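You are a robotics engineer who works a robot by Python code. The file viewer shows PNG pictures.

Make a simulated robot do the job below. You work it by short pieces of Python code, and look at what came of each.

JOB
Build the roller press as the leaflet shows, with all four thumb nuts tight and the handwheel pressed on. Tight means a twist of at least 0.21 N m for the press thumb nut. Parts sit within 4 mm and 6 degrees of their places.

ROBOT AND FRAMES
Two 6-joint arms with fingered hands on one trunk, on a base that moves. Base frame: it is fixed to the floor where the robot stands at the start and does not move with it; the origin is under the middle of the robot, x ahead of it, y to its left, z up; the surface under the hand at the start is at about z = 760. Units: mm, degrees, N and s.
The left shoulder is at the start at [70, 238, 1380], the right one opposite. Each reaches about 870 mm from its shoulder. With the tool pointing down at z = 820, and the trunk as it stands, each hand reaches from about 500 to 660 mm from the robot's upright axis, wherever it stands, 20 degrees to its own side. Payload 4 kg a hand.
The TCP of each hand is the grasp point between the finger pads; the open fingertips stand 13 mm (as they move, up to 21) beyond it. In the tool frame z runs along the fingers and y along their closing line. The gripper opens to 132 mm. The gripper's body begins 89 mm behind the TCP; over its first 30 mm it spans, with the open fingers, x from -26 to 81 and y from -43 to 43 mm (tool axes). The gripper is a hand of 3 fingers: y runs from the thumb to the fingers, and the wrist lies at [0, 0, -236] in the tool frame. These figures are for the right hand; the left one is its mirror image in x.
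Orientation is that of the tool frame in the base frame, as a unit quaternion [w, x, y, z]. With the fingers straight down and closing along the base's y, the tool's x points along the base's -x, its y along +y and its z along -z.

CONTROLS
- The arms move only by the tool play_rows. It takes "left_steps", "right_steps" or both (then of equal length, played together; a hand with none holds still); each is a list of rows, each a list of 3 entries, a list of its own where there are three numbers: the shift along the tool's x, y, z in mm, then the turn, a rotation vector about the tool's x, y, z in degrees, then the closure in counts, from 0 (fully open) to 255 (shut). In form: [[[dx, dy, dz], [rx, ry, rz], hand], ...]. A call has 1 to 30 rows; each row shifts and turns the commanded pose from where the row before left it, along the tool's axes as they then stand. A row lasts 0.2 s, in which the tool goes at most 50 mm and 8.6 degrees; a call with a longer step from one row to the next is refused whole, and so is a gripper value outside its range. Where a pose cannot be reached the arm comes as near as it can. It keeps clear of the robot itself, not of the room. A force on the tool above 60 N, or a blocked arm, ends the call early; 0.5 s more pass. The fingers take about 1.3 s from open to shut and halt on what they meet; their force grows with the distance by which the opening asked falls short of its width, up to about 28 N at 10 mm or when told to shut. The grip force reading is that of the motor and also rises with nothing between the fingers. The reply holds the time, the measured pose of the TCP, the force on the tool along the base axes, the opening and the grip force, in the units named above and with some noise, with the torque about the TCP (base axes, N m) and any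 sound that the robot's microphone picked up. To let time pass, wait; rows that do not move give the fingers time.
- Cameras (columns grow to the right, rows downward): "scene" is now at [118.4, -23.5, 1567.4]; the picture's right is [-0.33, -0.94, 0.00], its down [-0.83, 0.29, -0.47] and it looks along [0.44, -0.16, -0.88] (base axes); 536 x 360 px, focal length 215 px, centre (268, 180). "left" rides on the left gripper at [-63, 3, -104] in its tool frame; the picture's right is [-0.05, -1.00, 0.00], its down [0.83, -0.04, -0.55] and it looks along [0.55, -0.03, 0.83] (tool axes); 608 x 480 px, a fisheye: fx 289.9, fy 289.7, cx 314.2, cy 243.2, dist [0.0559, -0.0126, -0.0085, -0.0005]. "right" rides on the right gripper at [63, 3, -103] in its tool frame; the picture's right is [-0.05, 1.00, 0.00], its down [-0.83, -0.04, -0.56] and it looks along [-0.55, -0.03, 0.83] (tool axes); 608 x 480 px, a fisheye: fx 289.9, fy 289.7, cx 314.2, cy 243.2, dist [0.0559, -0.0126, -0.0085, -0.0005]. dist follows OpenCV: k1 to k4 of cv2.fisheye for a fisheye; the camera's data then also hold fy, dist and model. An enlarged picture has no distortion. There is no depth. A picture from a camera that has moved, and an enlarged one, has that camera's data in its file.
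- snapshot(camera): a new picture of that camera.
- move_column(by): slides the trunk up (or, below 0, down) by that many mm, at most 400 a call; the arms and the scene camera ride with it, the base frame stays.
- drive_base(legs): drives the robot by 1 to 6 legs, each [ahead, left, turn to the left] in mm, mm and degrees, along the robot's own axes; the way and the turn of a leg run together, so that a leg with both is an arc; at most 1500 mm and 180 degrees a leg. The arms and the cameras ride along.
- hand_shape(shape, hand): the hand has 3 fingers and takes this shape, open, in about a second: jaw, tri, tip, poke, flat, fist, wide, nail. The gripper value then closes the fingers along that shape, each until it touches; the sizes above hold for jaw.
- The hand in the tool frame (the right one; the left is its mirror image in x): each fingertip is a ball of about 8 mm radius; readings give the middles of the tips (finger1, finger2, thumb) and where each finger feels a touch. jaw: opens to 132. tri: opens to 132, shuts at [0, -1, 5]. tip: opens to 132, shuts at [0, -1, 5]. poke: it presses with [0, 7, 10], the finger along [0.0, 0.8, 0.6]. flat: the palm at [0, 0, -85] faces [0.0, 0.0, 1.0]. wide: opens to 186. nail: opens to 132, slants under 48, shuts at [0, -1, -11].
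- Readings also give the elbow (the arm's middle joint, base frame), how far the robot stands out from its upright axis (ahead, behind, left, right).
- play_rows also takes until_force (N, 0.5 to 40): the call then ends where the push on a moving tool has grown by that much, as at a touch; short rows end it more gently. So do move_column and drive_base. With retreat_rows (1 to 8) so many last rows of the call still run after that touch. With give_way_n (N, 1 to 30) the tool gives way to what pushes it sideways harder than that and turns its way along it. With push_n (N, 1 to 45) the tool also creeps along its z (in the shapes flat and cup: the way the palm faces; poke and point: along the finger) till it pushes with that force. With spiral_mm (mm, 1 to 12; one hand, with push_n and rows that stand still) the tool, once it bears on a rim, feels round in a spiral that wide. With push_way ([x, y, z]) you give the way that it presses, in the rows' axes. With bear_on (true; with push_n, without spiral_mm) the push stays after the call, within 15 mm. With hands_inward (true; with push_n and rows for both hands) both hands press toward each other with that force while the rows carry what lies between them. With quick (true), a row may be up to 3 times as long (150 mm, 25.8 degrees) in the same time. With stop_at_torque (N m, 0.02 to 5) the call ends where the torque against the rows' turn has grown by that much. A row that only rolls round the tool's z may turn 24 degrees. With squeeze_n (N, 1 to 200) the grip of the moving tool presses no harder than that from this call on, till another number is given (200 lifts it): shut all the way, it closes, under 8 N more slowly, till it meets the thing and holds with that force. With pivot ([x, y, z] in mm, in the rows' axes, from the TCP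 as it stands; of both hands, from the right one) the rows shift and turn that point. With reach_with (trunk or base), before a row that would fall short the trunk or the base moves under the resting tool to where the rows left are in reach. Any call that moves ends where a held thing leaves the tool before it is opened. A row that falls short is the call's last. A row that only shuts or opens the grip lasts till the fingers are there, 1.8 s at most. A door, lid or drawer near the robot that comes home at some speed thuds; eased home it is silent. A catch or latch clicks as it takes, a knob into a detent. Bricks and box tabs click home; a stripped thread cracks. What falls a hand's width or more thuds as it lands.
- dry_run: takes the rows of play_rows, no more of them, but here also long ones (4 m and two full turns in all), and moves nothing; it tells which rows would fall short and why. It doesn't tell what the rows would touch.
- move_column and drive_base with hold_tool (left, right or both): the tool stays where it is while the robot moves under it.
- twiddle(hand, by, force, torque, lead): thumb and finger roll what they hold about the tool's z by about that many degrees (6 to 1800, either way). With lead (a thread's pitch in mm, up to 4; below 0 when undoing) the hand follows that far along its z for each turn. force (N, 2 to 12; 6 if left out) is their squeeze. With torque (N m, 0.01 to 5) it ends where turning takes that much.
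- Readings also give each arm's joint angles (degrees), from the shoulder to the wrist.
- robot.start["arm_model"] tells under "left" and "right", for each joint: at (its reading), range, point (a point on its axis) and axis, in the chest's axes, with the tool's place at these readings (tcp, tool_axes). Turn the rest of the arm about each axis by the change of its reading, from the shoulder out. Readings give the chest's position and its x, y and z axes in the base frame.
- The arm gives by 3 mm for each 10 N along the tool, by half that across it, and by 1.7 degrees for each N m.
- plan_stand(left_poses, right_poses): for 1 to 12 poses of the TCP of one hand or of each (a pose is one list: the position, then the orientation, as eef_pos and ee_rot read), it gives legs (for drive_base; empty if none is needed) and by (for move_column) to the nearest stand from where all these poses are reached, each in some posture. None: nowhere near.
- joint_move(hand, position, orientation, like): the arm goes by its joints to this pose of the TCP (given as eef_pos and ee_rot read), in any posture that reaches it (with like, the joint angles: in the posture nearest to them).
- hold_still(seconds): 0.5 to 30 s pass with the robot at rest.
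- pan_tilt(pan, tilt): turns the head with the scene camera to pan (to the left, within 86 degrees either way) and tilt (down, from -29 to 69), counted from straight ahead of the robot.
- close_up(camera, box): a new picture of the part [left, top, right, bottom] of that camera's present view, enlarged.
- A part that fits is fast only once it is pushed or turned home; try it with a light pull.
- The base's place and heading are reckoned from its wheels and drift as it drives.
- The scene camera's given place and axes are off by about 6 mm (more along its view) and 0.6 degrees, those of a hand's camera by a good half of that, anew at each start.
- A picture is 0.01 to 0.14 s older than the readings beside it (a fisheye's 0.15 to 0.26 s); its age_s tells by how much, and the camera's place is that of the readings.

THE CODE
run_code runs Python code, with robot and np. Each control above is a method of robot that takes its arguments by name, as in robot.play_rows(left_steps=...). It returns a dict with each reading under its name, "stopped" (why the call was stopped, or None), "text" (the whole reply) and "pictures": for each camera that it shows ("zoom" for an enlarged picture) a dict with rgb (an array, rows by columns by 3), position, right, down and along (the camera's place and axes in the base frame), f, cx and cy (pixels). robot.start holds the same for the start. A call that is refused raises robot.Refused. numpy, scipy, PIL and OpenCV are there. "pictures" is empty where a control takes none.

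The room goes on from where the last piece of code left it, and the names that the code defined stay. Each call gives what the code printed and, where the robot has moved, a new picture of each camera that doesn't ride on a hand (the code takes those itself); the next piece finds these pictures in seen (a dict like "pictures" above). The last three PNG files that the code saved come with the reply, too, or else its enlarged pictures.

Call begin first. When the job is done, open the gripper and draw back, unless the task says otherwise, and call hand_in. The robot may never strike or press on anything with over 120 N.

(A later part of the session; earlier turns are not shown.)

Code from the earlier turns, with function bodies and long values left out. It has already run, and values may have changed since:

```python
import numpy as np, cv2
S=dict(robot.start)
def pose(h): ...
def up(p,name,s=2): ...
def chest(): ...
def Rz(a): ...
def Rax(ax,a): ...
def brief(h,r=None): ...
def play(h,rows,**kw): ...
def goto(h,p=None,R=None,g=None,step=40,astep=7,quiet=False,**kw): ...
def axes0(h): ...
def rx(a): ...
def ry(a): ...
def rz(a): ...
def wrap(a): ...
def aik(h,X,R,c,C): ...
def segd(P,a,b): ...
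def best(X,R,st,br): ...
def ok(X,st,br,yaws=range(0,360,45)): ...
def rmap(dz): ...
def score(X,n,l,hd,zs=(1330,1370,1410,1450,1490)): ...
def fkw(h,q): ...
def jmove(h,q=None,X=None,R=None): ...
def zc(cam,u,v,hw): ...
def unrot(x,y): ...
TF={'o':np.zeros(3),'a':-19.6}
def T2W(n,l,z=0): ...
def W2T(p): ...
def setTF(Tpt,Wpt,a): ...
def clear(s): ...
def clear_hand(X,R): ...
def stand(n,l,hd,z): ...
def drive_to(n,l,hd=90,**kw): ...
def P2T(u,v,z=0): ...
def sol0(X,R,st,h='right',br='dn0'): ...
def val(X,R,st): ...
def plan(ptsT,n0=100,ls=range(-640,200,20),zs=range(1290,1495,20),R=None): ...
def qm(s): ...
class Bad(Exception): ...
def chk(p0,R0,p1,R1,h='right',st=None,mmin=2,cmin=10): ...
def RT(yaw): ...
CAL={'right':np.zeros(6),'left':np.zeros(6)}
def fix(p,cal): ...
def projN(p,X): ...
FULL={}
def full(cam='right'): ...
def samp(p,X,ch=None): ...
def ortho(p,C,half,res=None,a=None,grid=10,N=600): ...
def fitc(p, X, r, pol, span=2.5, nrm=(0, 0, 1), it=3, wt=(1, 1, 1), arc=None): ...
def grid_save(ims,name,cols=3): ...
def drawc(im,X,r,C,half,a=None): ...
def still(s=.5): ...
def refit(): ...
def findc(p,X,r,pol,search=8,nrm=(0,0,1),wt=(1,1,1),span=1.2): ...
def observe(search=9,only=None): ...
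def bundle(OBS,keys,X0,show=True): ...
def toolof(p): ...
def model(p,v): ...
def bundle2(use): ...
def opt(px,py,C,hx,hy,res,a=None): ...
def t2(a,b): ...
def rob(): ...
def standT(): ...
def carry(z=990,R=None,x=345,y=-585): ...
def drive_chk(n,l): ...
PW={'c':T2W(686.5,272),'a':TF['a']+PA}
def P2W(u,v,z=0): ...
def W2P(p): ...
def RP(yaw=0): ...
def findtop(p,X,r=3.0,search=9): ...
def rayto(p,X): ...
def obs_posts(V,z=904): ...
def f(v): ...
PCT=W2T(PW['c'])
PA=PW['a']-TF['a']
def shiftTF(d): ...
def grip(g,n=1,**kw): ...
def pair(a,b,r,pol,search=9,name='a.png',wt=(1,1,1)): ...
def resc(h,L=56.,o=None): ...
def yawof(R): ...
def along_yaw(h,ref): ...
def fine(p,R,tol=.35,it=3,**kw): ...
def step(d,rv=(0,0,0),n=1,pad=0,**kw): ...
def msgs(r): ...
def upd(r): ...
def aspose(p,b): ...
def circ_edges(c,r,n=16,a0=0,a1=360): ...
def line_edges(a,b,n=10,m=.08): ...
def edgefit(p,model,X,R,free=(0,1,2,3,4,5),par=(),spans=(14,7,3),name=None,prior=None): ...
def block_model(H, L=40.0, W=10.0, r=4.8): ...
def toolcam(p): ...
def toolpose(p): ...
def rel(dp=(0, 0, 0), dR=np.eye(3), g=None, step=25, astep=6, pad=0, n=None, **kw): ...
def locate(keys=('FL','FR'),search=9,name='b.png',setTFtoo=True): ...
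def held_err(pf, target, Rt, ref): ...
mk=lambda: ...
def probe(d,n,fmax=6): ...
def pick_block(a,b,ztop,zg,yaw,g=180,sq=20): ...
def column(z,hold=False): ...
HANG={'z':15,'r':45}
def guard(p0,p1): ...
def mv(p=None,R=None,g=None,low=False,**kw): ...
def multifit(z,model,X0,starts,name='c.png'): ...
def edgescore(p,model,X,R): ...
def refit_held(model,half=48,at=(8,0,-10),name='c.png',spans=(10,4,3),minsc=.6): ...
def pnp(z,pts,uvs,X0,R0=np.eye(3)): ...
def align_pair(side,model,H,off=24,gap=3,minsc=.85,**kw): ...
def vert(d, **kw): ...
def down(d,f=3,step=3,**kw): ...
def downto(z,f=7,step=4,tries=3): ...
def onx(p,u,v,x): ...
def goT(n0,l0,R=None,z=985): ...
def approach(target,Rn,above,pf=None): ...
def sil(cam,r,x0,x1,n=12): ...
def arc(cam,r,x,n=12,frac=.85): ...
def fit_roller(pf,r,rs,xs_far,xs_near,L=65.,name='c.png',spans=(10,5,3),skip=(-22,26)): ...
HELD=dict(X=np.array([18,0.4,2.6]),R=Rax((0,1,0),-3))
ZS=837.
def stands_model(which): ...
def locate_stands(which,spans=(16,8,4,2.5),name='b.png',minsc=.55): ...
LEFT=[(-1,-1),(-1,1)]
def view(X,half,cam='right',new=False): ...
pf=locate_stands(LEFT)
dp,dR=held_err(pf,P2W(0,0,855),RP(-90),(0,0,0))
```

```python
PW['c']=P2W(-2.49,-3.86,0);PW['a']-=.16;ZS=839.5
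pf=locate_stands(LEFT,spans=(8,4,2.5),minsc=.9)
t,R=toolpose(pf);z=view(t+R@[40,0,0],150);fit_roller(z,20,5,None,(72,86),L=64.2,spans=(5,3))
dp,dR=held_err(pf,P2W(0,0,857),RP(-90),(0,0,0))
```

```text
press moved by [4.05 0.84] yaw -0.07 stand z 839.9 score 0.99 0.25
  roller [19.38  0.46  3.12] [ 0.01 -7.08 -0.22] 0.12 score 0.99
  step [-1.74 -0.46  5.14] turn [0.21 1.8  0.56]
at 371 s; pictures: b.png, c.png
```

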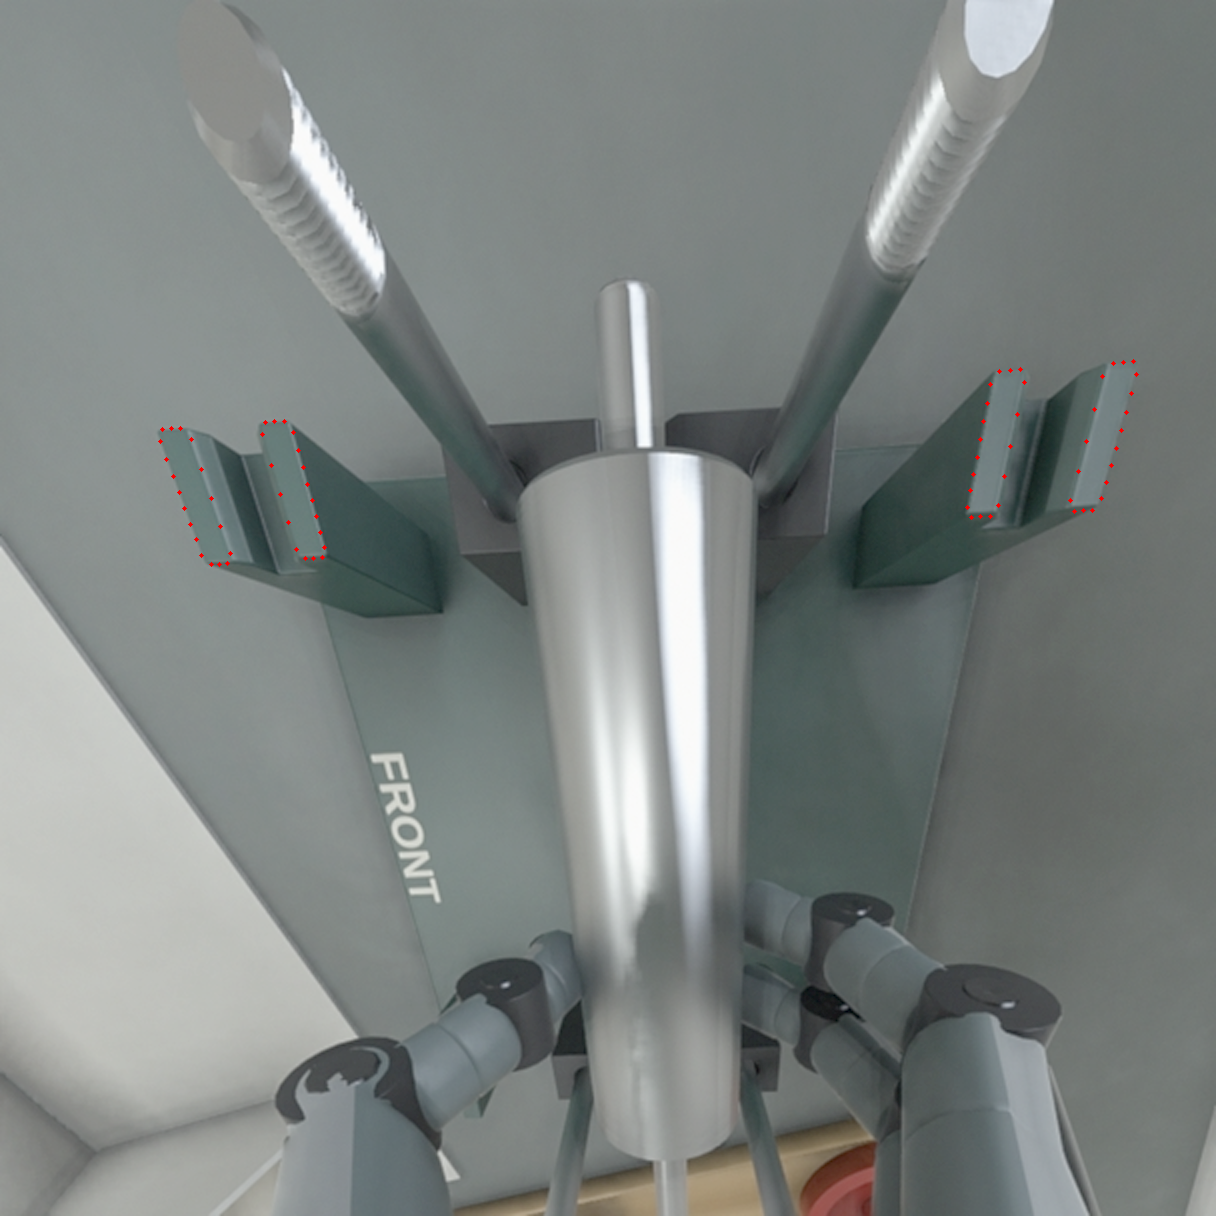

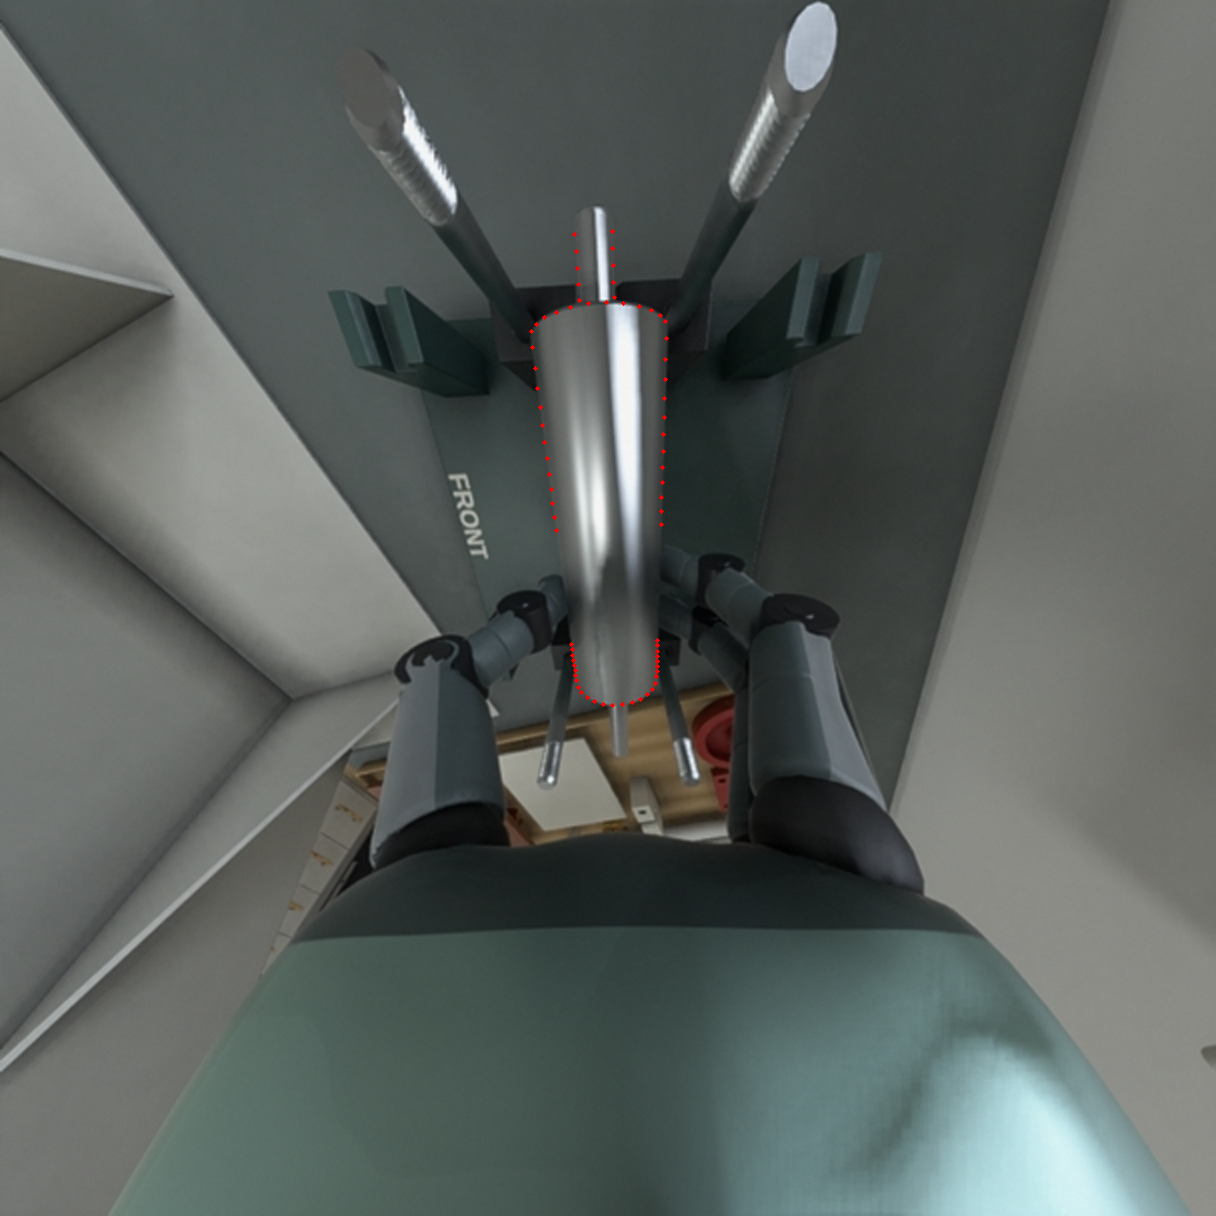

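```python
rel(dp,dR);still()
pf=locate_stands(LEFT,spans=(8,4,2.5),minsc=.9,name=None)
t,R=toolpose(pf);z=view(t+R@[40,0,0],120);fit_roller(z,20,5,None,(72,86),L=64.2,spans=(5,3),name=None)
dp,dR=held_err(pf,P2W(0,0,853),RP(-90),(0,0,0));rel(dp,dR)
down(40,3,3);still();print(S['right_mean force'])
pf=full();t,R=toolpose(pf);z=view(t+R@[40,0,0],120);fit_roller(z,20,5,None,(72,86),L=64.2,spans=(8,5,3));print(W2P(t+R@HELD['X']))
```

```text
press moved by [-0.88 -1.51] yaw 0.20 stand z 838.5 score 0.92 0.37
  roller [19.39  0.47  3.19] [ 0.01 -7.07 -0.22] 0.03 score 0.99
  step [-0.86  0.57  3.02] turn [-0.04  0.2  -0.44]
  ! stopped in row 13 (right hand): the force on the tool changed by as much as was asked; the commanded pose now lies on the row's line, as far along as the tool got
right t 375.9 pos [717.8  22.  821.1] yaw -124.2 z [0.071, 0.11, -0.991] F [-0.1, 0.9, -3.9] T [-0.07, 0.04, 0.02] w 33.0 gf 25.4 stop stopped in row 13 (right hand): the force on the tool changed by as much as was asked; the commanded pose now lies on the row's line, as far along as the tool got
[-0.03, -0.48, -4.21]
  roller [20.49  1.01  5.78] [ -0.03 -11.64   0.3 ] 0.35 score 0.99
[ -2.42   1.38 818.6 ]
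at 376 s; pictures: scene, c.png
```

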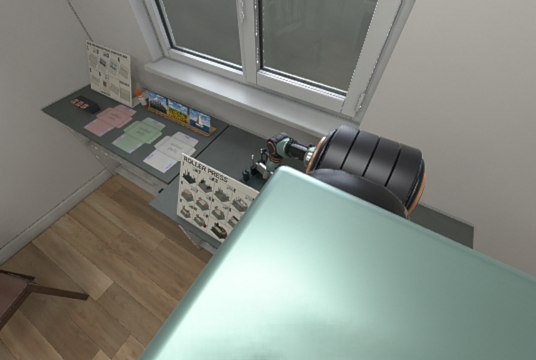

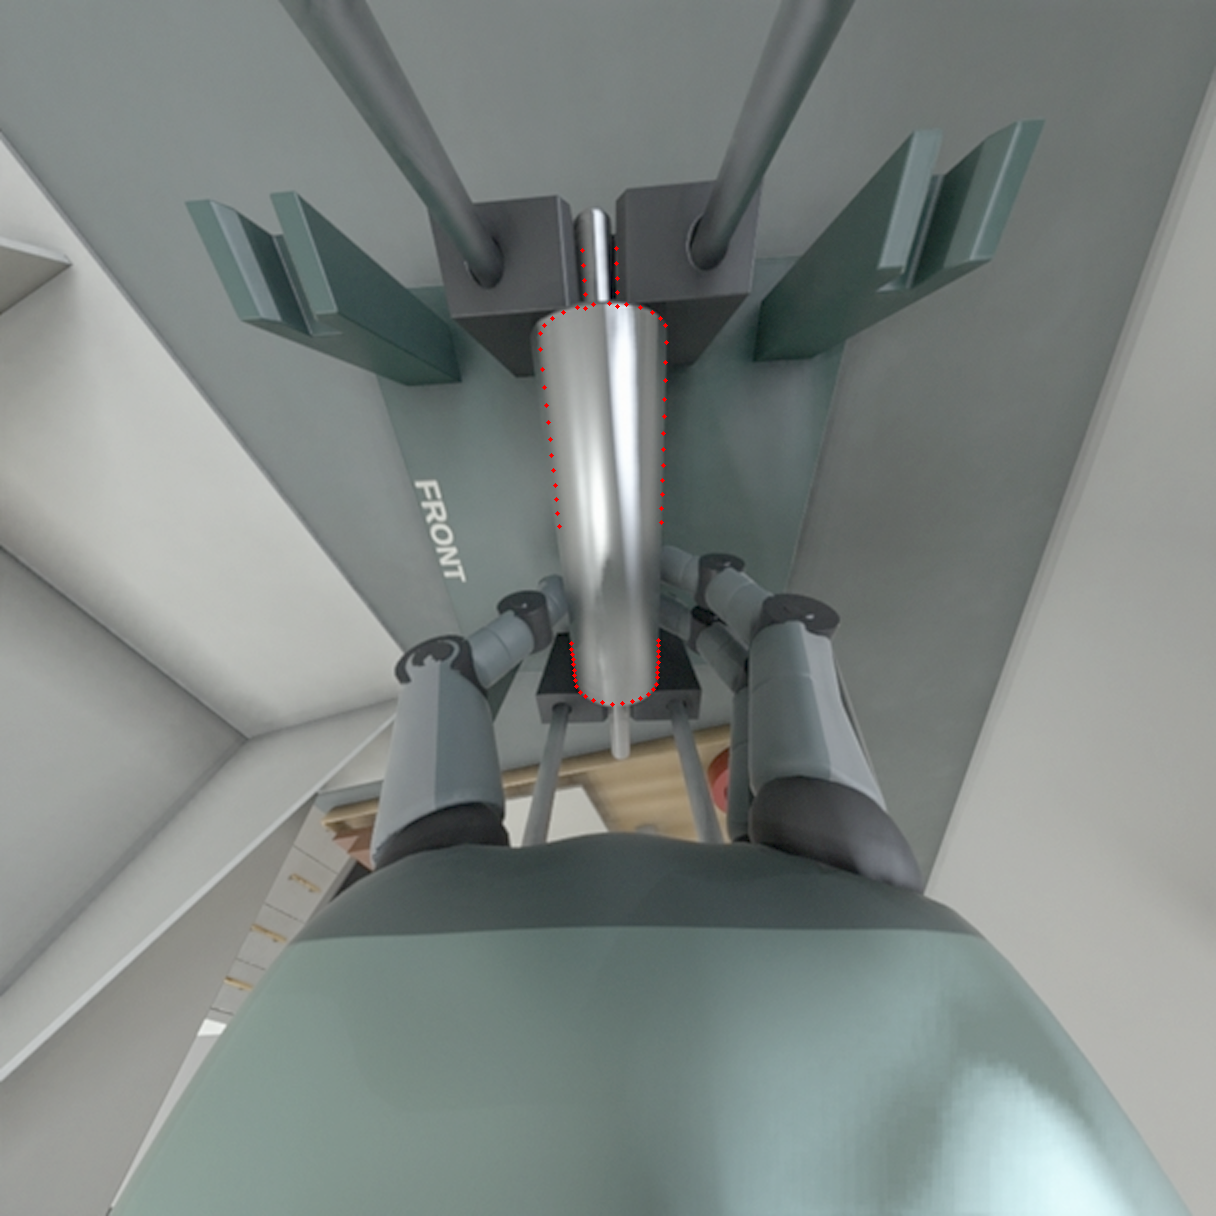

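```python
def settle(n=5,d=1.,Fz=0.5):
    for i in range(n):
        vert(d,pad=3);F=S['right_mean force'];print('z',S['right_eef_pos'][2],F,S['right_ft_torque'])
        if F[2]>Fz: break
settle()
grip(155,n=2);still();pf=full()
t,R=toolpose(pf);up(view(t+R@[40,0,0],120),'a.png')
vert(-30,step=10);vert(-115);HANG.update(z=15,r=45)
```

```text
z 821.0 [-0.11, 0.61, -2.46] [-0.02, 0.05, 0.03]
z 820.6 [0.05, 1.37, 0.24] [-0.02, 0.09, 0.0]
z 820.4 [0.05, 0.11, 1.65] [-0.03, 0.01, 0.0]
grip 155 w 51.2 gf 0.0 tips [[11.8, 33.7, 6.1], [-11.7, 34.0, 5.2], [0.4, -34.8, 3.7]]
at 384 s; pictures: scene, a.png
```

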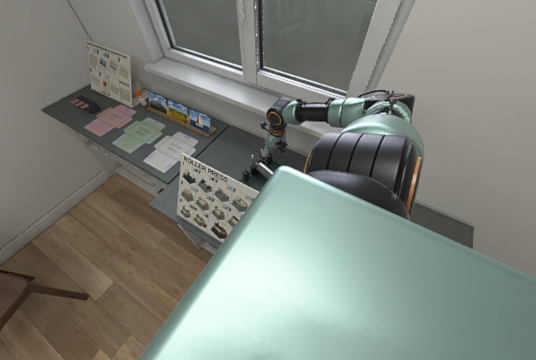

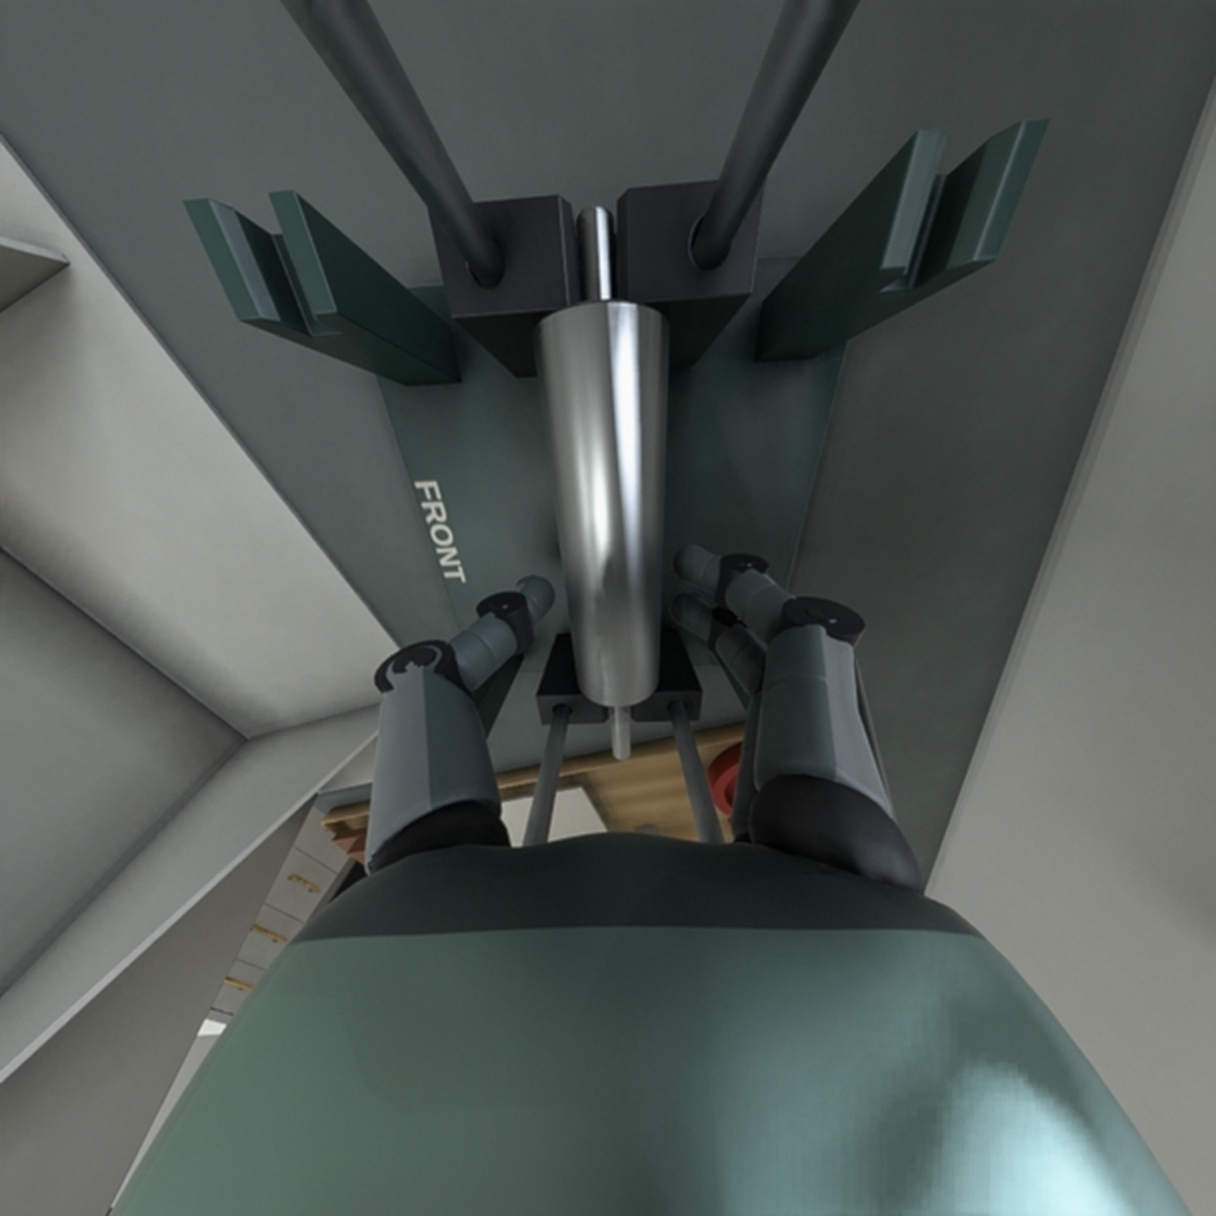

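```python
goT(80,-490,RT(0))
mv(T2W(690,-153,900),RT(0),g=190);column(1400);still()
pf=full();zA=view(T2W(656,-170,783),110)
mv(T2W(690,-200,900),RT(0));still();full();zB=view(T2W(656,-170,783),110)
C=T2W(656,-170,783)
grid_save([ortho(zA,C,(75,100),res=.2),ortho(zB,C,(75,100),res=.2)],'b.png',2)
print(W2T(zA['position']),W2T(zB['position']))
```

```text
right t 388.9 pos [705.8  -1.3 985.7] yaw -18.6 z [0.003, -0.009, -1.0] F [0.9, 0.2, 0.6] T [0.02, -0.04, -0.02] w 51.3 gf 0.1 stop None
stand [  79.18 -489.05] 89.8 t 391.5 None
right t 392.5 pos [ 595.2 -358.8  901.5] yaw -18.9 z [0.001, 0.004, -1.0] F [0.4, 0.2, 0.6] T [0.01, -0.01, 0.05] w 33.7 gf 0.1 stop None
right t 395.8 pos [ 583.  -402.   898.8] yaw -18.4 z [0.002, 0.002, -1.0] F [0.4, 0.3, -0.4] T [-0.02, 0.03, -0.03] w 34.4 gf 0.1 stop None
[ 627.59 -150.68 1006.07] [ 626.77 -196.56 1004.37]
at 396 s; pictures: scene, b.png
```

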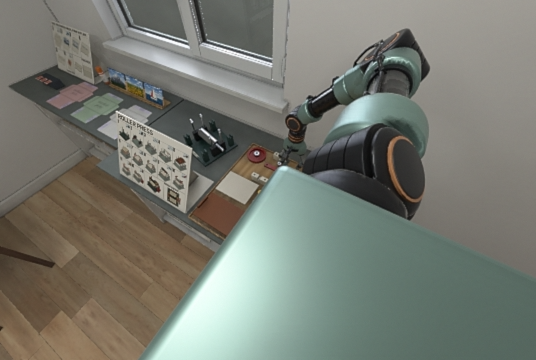

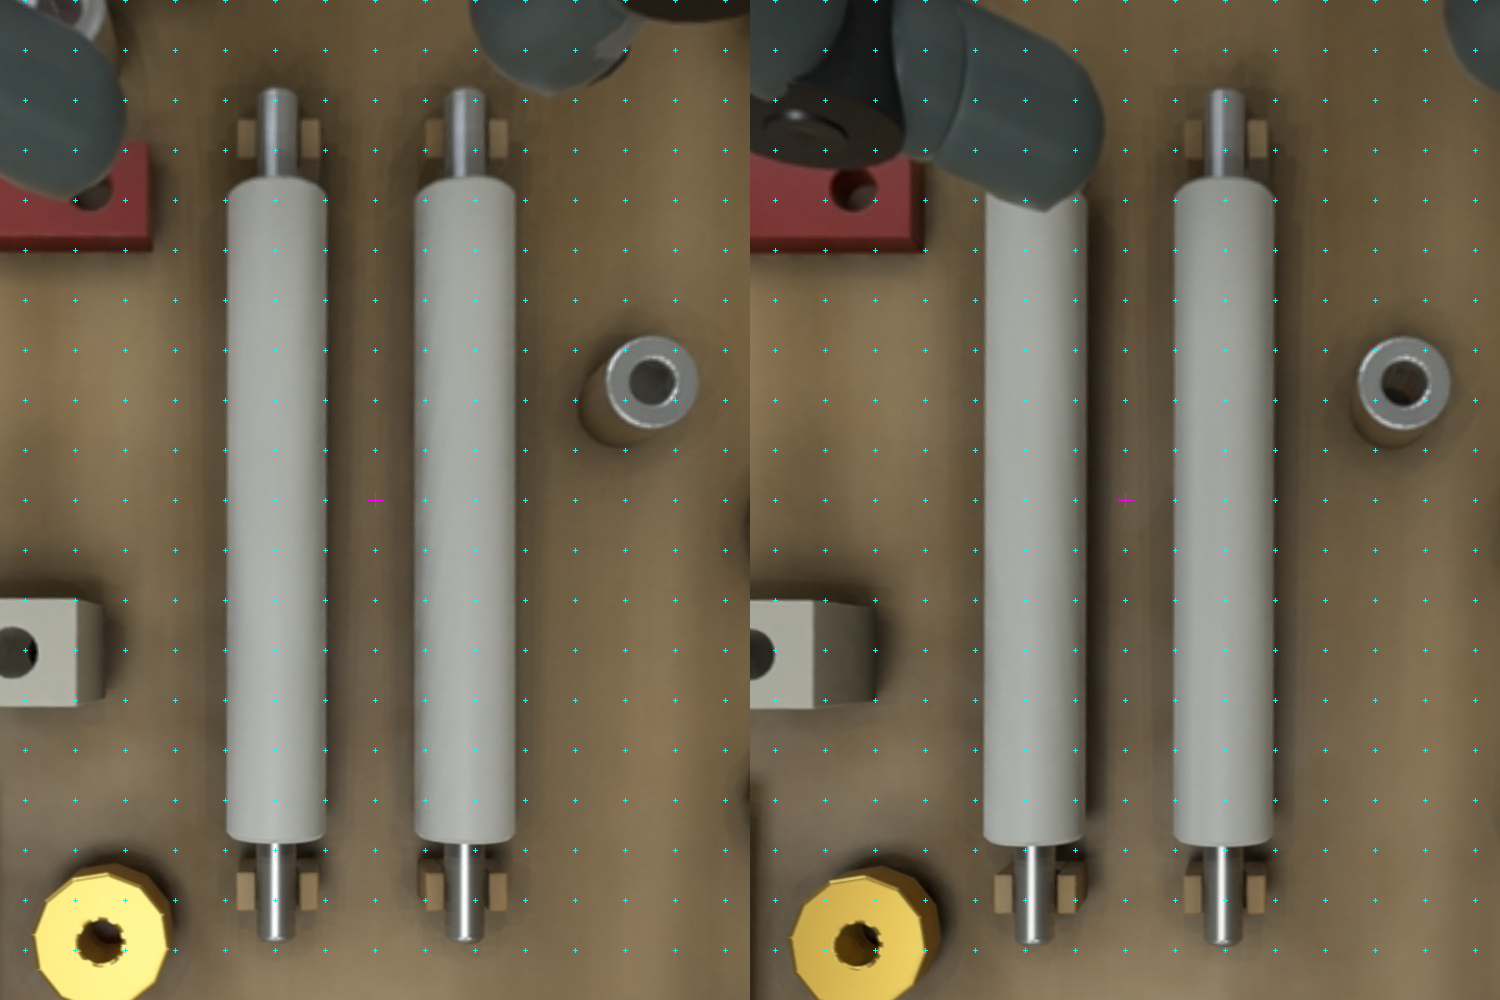

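```python
grip(205)
def Tvec(v): return Rz(TF['a'])@np.array(v,float)
Rn=Rax(Tvec((1,0,0)),-12)@RT(0)
tg=T2W(659,-151.4,780.5)-Rn@[0,0,4.5]
approach(tg,Rn,35);still();pf=full()
HELD=dict(X=None,R=None);t,R=toolpose(pf)
HELD['X']=R.T@(T2W(653.1,-151.4,780.5)-t);HELD['R']=R.T@RT(0)
z=view(T2W(640,-151,780),90)
def fit_world(z,r,rs,xs_far,xs_near,L,X,Rb,spans=(10,5,3),name='c.png',skip=(-70,0),free=(0,1,2,5)):
    for sp in spans:
        cam=Rb.T@(z['position']-X)
        def model():
            E=sil(cam,r,skip[1],L,14)+arc(cam,r,L)+sil(cam,rs,*xs_near,5)
            if skip[0]>-L: E+=sil(cam,r,-L,skip[0],8)+arc(cam,r,-L)
            return E
        X,Rb,_,e=edgefit(z,model,X,Rb,free=free,spans=(sp,),name=name)
    print('  roller at',W2T(X),'yaw %.2f'%(yawof(Rb)-TF['a']),'score %.2f'%edgescore(z,model,X,Rb));return X,Rb
X,Rb=fit_world(z,10,4,None,(68,83),64.3,T2W(653.1,-151.4,780.5),RT(0),skip=(-45,0))
print(W2T(t+R@[0,0,4.5]))
```

```text
grip 205 w 26.5 gf 0.1 tips [[13.1, 21.2, 5.0], [-11.7, 19.3, 5.8], [0.2, -20.6, 3.6]]
  roller at [ 652.68 -151.83  780.64] yaw -0.17 score 1.00
[ 659.56 -153.04  816.79]
at 400 s; pictures: scene, c.png
```

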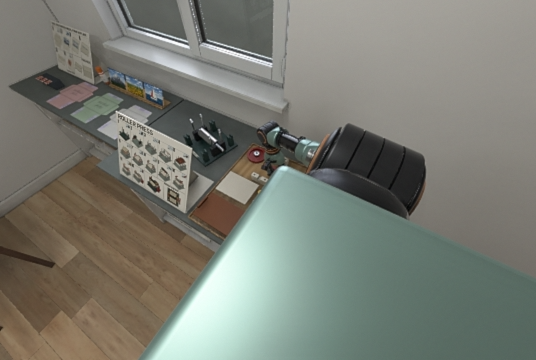

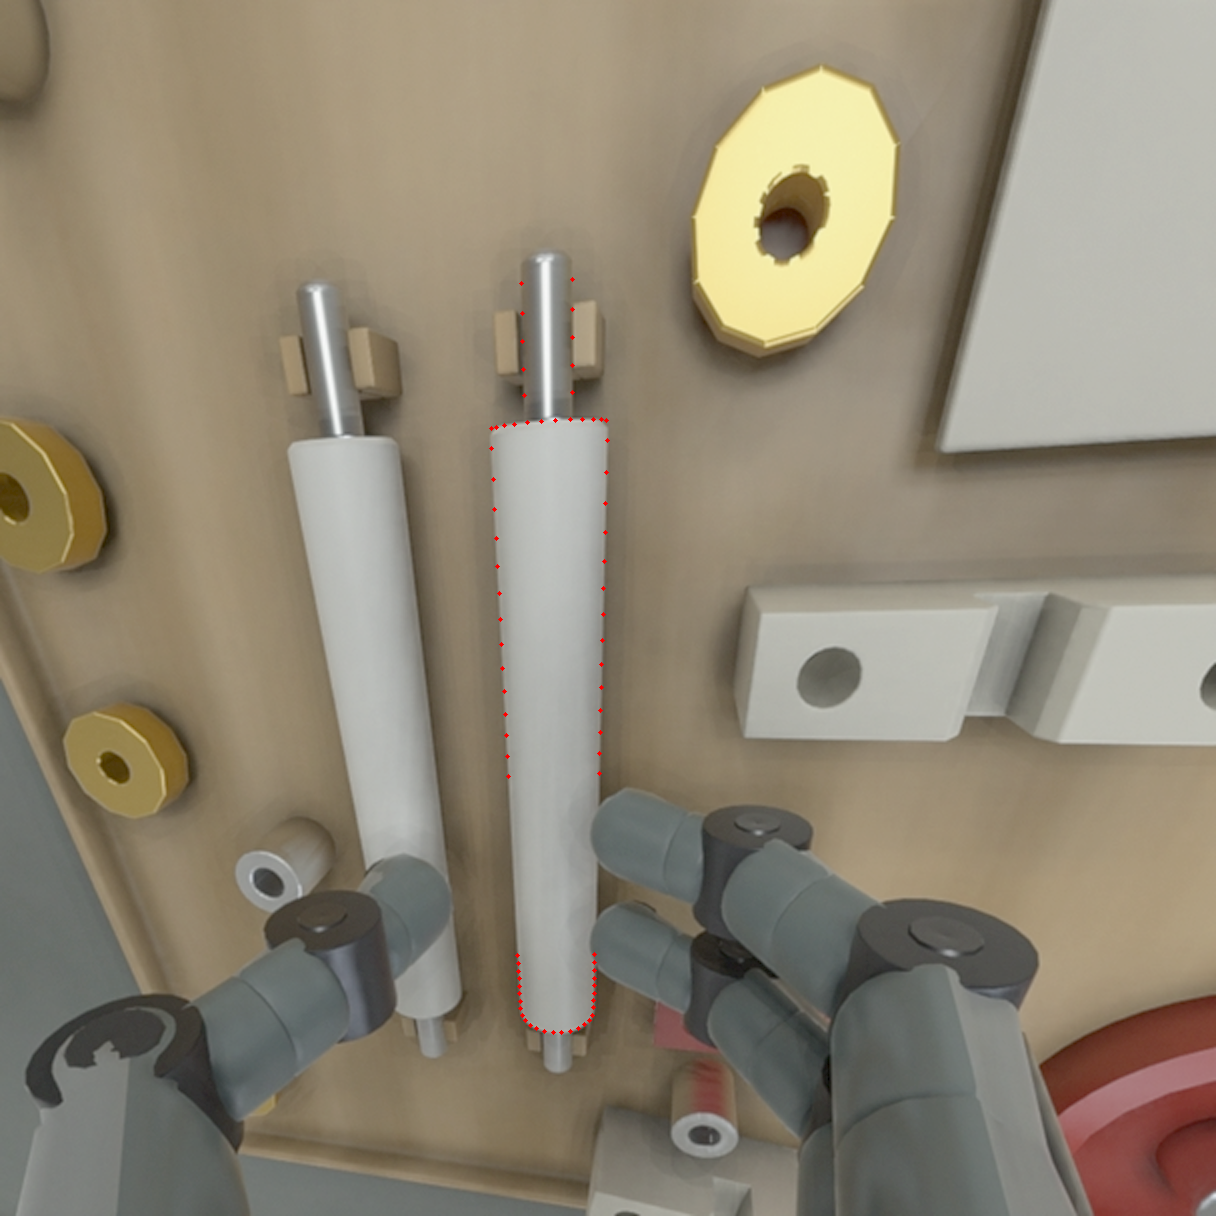

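```python
def wstep(d,**kw):
    p,R=pose('right');return rel(R.T@np.array(d,float),**kw)
wstep(Tvec((0,1.8,0)))
down(36,3,4);print(S.get('right_touch'))
if pose('right')[0][2]<788:
    grip(255,squeeze_n=14);still();print(S.get('right_touch'))
    vert(-20,step=5);vert(-60);still();brief('right');print(S['right_mean force'])
    pf=full();HELD=dict(X=np.array([6.5,0,4.5]),R=np.eye(3));t,R=toolpose(pf);z=view(t+R@[25,0,0],85)
    fit_roller(z,10,4,None,(68,83),L=64.3,spans=(14,8,4,3))
```

```text
right t 403.4 pos [ 570.8 -346.4  785.5] yaw -18.8 z [-0.071, -0.2, -0.977] F [-0.6, -0.3, 0.0] T [0.0, -0.01, 0.02] w 26.6 gf 0.0 stop None
None
grip 255 w 15.9 gf 13.9 tips [[12.0, 16.4, 4.9], [-11.6, 16.4, 5.3], [0.2, -16.8, 4.3]]
[[11.6, 9.6, 4.5], [-11.5, 9.9, 5.1], [-0.6, -9.9, 3.8]]
right t 407.7 pos [ 569.7 -346.5  864.6] yaw -18.8 z [-0.071, -0.2, -0.977] F [0.5, 0.2, -1.2] T [-0.03, -0.02, -0.01] w 16.8 gf 13.9 stop None
[0.51, 0.23, -1.1]
  roller [7.1  0.59 5.13] [-0.   -0.73 -0.42] 0.22 score 1.00
at 408 s; pictures: scene, c.png
```

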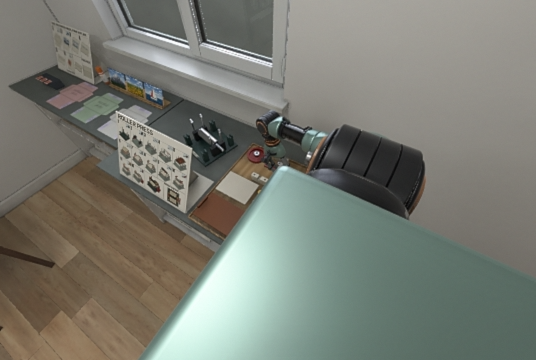

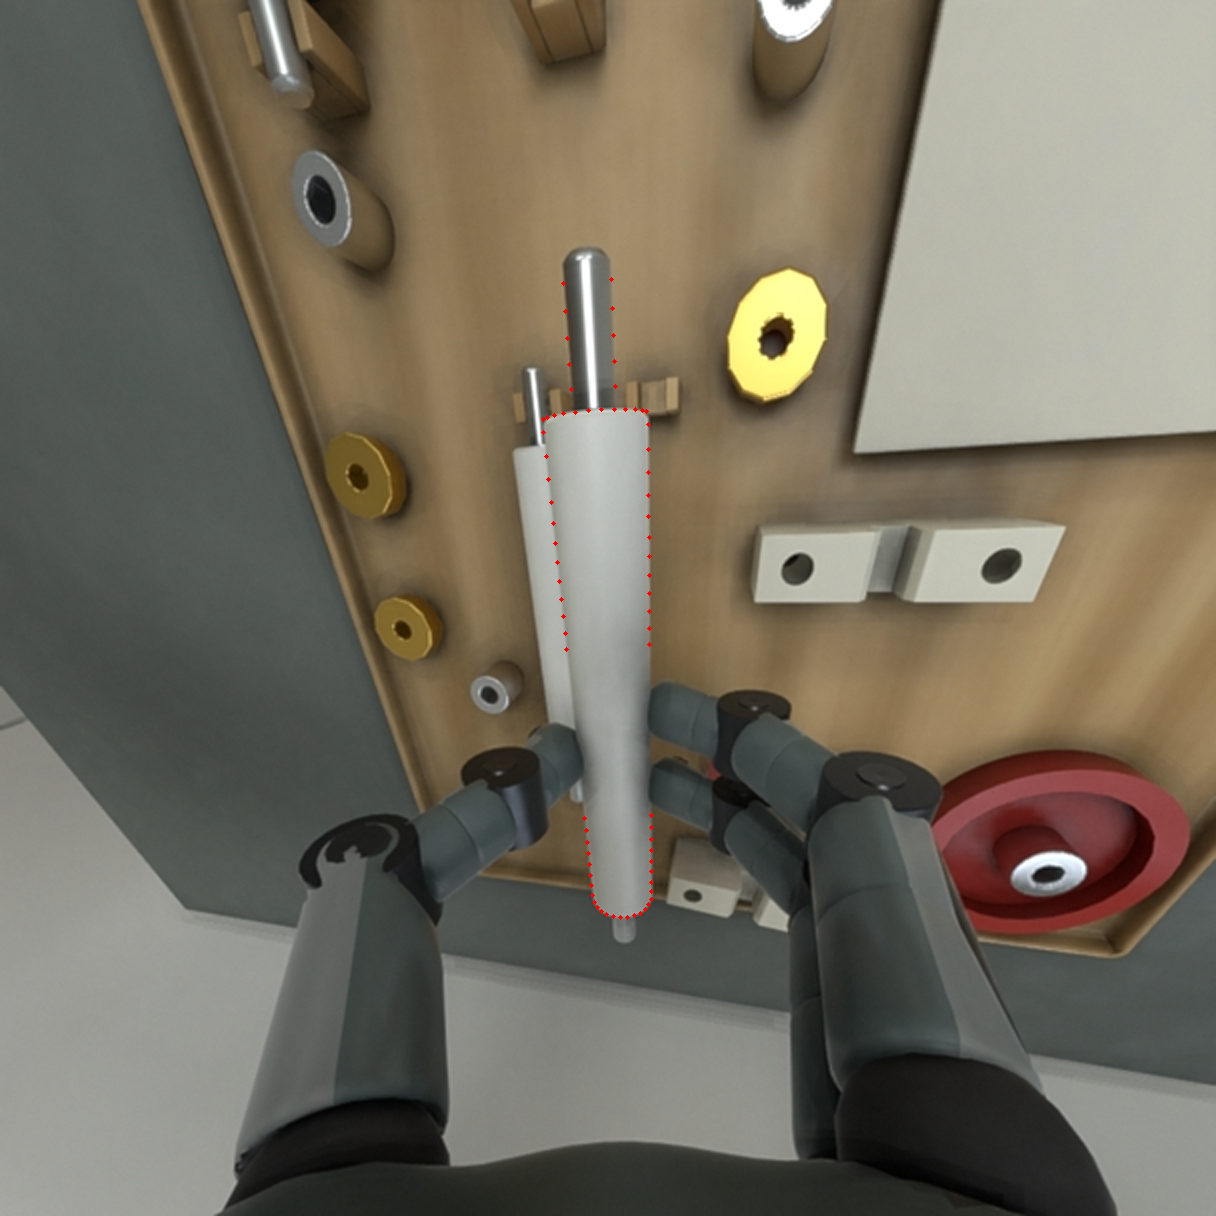

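```python
def bestcol(poses):
    c,C=chest();b=(-99,None)
    for z in range(1250,1496,10):
        st=(np.r_[c[:2],z],C);m=99
        for X,R in poses:
            s=sol0(X,R,st)
            if s is None: m=-99;break
            m=min(m,qm(s),clear(s)/3)
        m-=abs(z-c[2])*.01
        if m>b[0]: b=(m,z)
    return b
def prep(*poses,good=18):
    p,R=pose('right');ps=[(p,R)]+list(poses);c,C=chest()
    ss=[sol0(X,Rr,(c,C)) for X,Rr in ps];m=min(-99 if s is None else min(qm(s),clear(s)/3) for s in ss)
    if m>=good: return
    b=bestcol(ps);print('  trunk',b,'now %.0f'%m)
    if b[0]<3: raise Bad('no trunk height')
    if b[0]>m+2: column(b[1],hold=True)
def fitw(name='c.png',spans=(6,4,3)):
    t,R=toolpose(FULL['right']);z=view(t+R@[25,0,0],85)
    if fit_roller(z,10,4,None,(68,83),L=64.3,spans=spans,name=name)<.75: raise Bad('roller fit')
HANG.update(z=18,r=95)
mv(T2W(660,-150,930),RT(-40))
goT(95,-160,RP(-90))
mv(P2W(7,0,945),RP(-90));still();pf=locate_stands(LEFT,spans=(12,6,3),minsc=.85)
prep((P2W(7,78,945),RP(-90)),(P2W(7,78,830),RP(-90)))
mv(P2W(7,78,940),RP(-90));down(65,3,8);still()
pf=locate_stands(LEFT,spans=(6,4,2.5),minsc=.8);fitw()
dp,dR=held_err(pf,P2W(0,78,855),RP(-90),(0,0,0))
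```

```text
right t 409.5 pos [ 570.9 -346.7  929.9] yaw -58.7 z [0.003, -0.004, -1.0] F [0.2, -1.1, -0.7] T [-0.03, -0.03, 0.01] w 16.0 gf 13.8 stop None
right t 413.1 pos [ 575.  -343.6  985.5] yaw -123.8 z [0.005, 0.003, -1.0] F [-0.4, 0.2, -1.0] T [-0.01, 0.01, 0.01] w 16.0 gf 13.5 stop None
stand [  92.76 -158.65] 90.0 t 415.8 None
right t 417.1 pos [724.7  34.2 946.3] yaw -123.7 z [0.004, 0.005, -1.0] F [-0.3, 0.1, -1.1] T [0.02, 0.0, 0.01] w 15.9 gf 13.9 stop None
  press moved by [-0.83  0.58] yaw -0.39 stand z 838.8 score 1.00 0.29
  trunk (np.float64(22.232733226130033), 1340) now -99
right t 421.2 pos [790.8  -8.  939.4] yaw -124.2 z [0.006, 0.001, -1.0] F [-0.5, -0.1, -1.7] T [-0.03, -0.01, 0.01] w 15.9 gf 14.5 stop None
right t 424.3 pos [791.2  -9.7 875.7] yaw -124.5 z [0.001, -0.002, -1.0] F [-0.1, 0.0, -0.3] T [0.01, 0.01, -0.01] w 15.9 gf 13.6 stop None
  press moved by [0.67 0.48] yaw 0.40 stand z 839.3 score 0.63 0.42
Traceback (most recent call last):
  File "code76", line 29, in <module>
    pf=locate_stands(LEFT,spans=(6,4,2.5),minsc=.8);fitw()
  File "code67", line 21, in locate_stands
    if bst[0]<minsc or abs(X[2]-ZS)>4: raise Bad('stands')
                                       ^^^^^^^^^^^^^^^^^^^
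Bad: stands
at 425 s; pictures: scene, b.png
```

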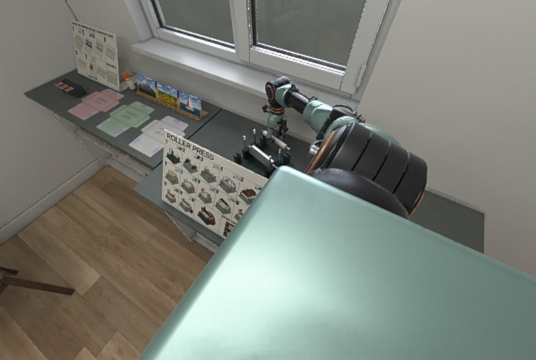

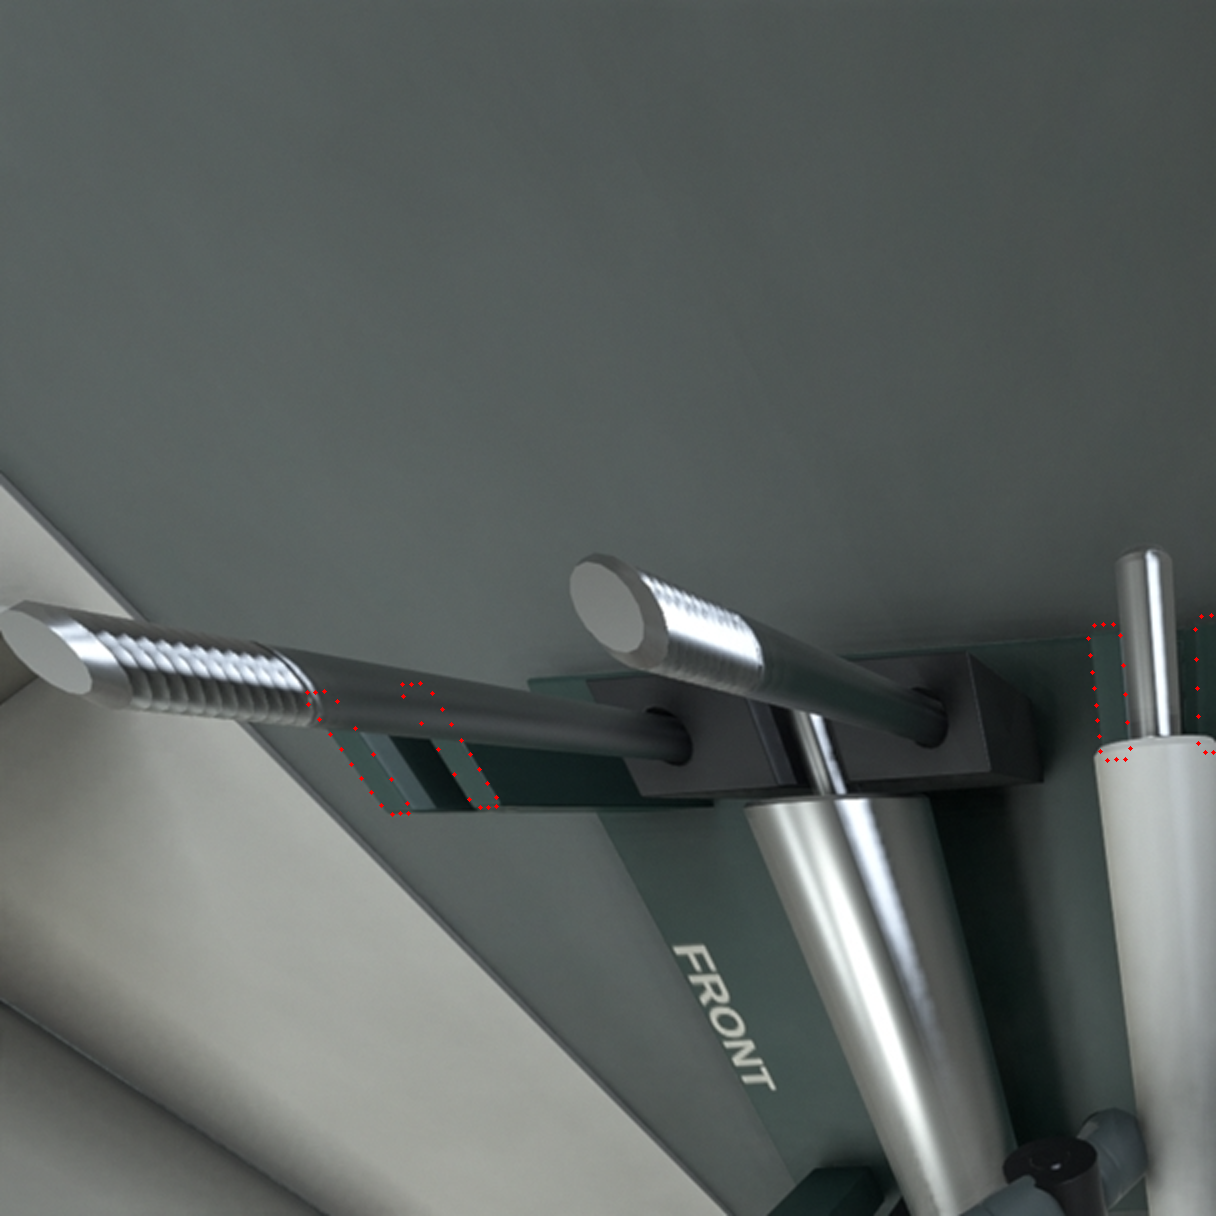

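```python
pf=locate_stands(LEFT,spans=(4,2.5),minsc=.5,name=None);fitw(name=None)
dp,dR=held_err(pf,P2W(0,78,853),RP(-90),(0,0,0));rel(dp,dR,step=8)
down(30,2.5,2);settle(4)
pf=full();t,R=toolpose(pf);fitw();print(W2P(t+R@HELD['X']),W2P(t+R@(HELD['X']+HELD['R']@[77,0,0])),W2P(t+R@(HELD['X']+HELD['R']@[-77,0,0])))
```

```text
press moved by [0.65 0.48] yaw 0.38 stand z 839.3 score 0.57 0.31
  roller [6.97 0.53 5.07] [ 0.   -0.72 -1.15] 0.02 score 1.00
  step [-1.9  -0.09 17.75] turn [-0.    0.74  0.72]
  ! stopped in row 13 (right hand): the force on the tool changed by as much as was asked; the commanded pose now lies on the row's line, as far along as the tool got
right t 429.1 pos [791.   -9.3 836.1] yaw -125.0 z [0.003, 0.011, -1.0] F [-0.4, 0.3, -0.1] T [-0.03, 0.03, -0.03] w 16.1 gf 13.9 stop stopped in row 13 (right hand): the force on the tool changed by as much as was asked; the commanded pose now lies on the row's line, as far along as the tool got
z 836.0 [-0.37, -0.5, 1.2] [-0.01, 0.0, -0.04]
  roller [7.03 0.54 4.99] [ 0.   -0.57 -0.77] 0.05 score 1.00
[  0.02  78.12 831.2 ] [-76.98  78.58 831.27] [ 77.02  77.67 831.13]
at 430 s; pictures: scene, c.png
```

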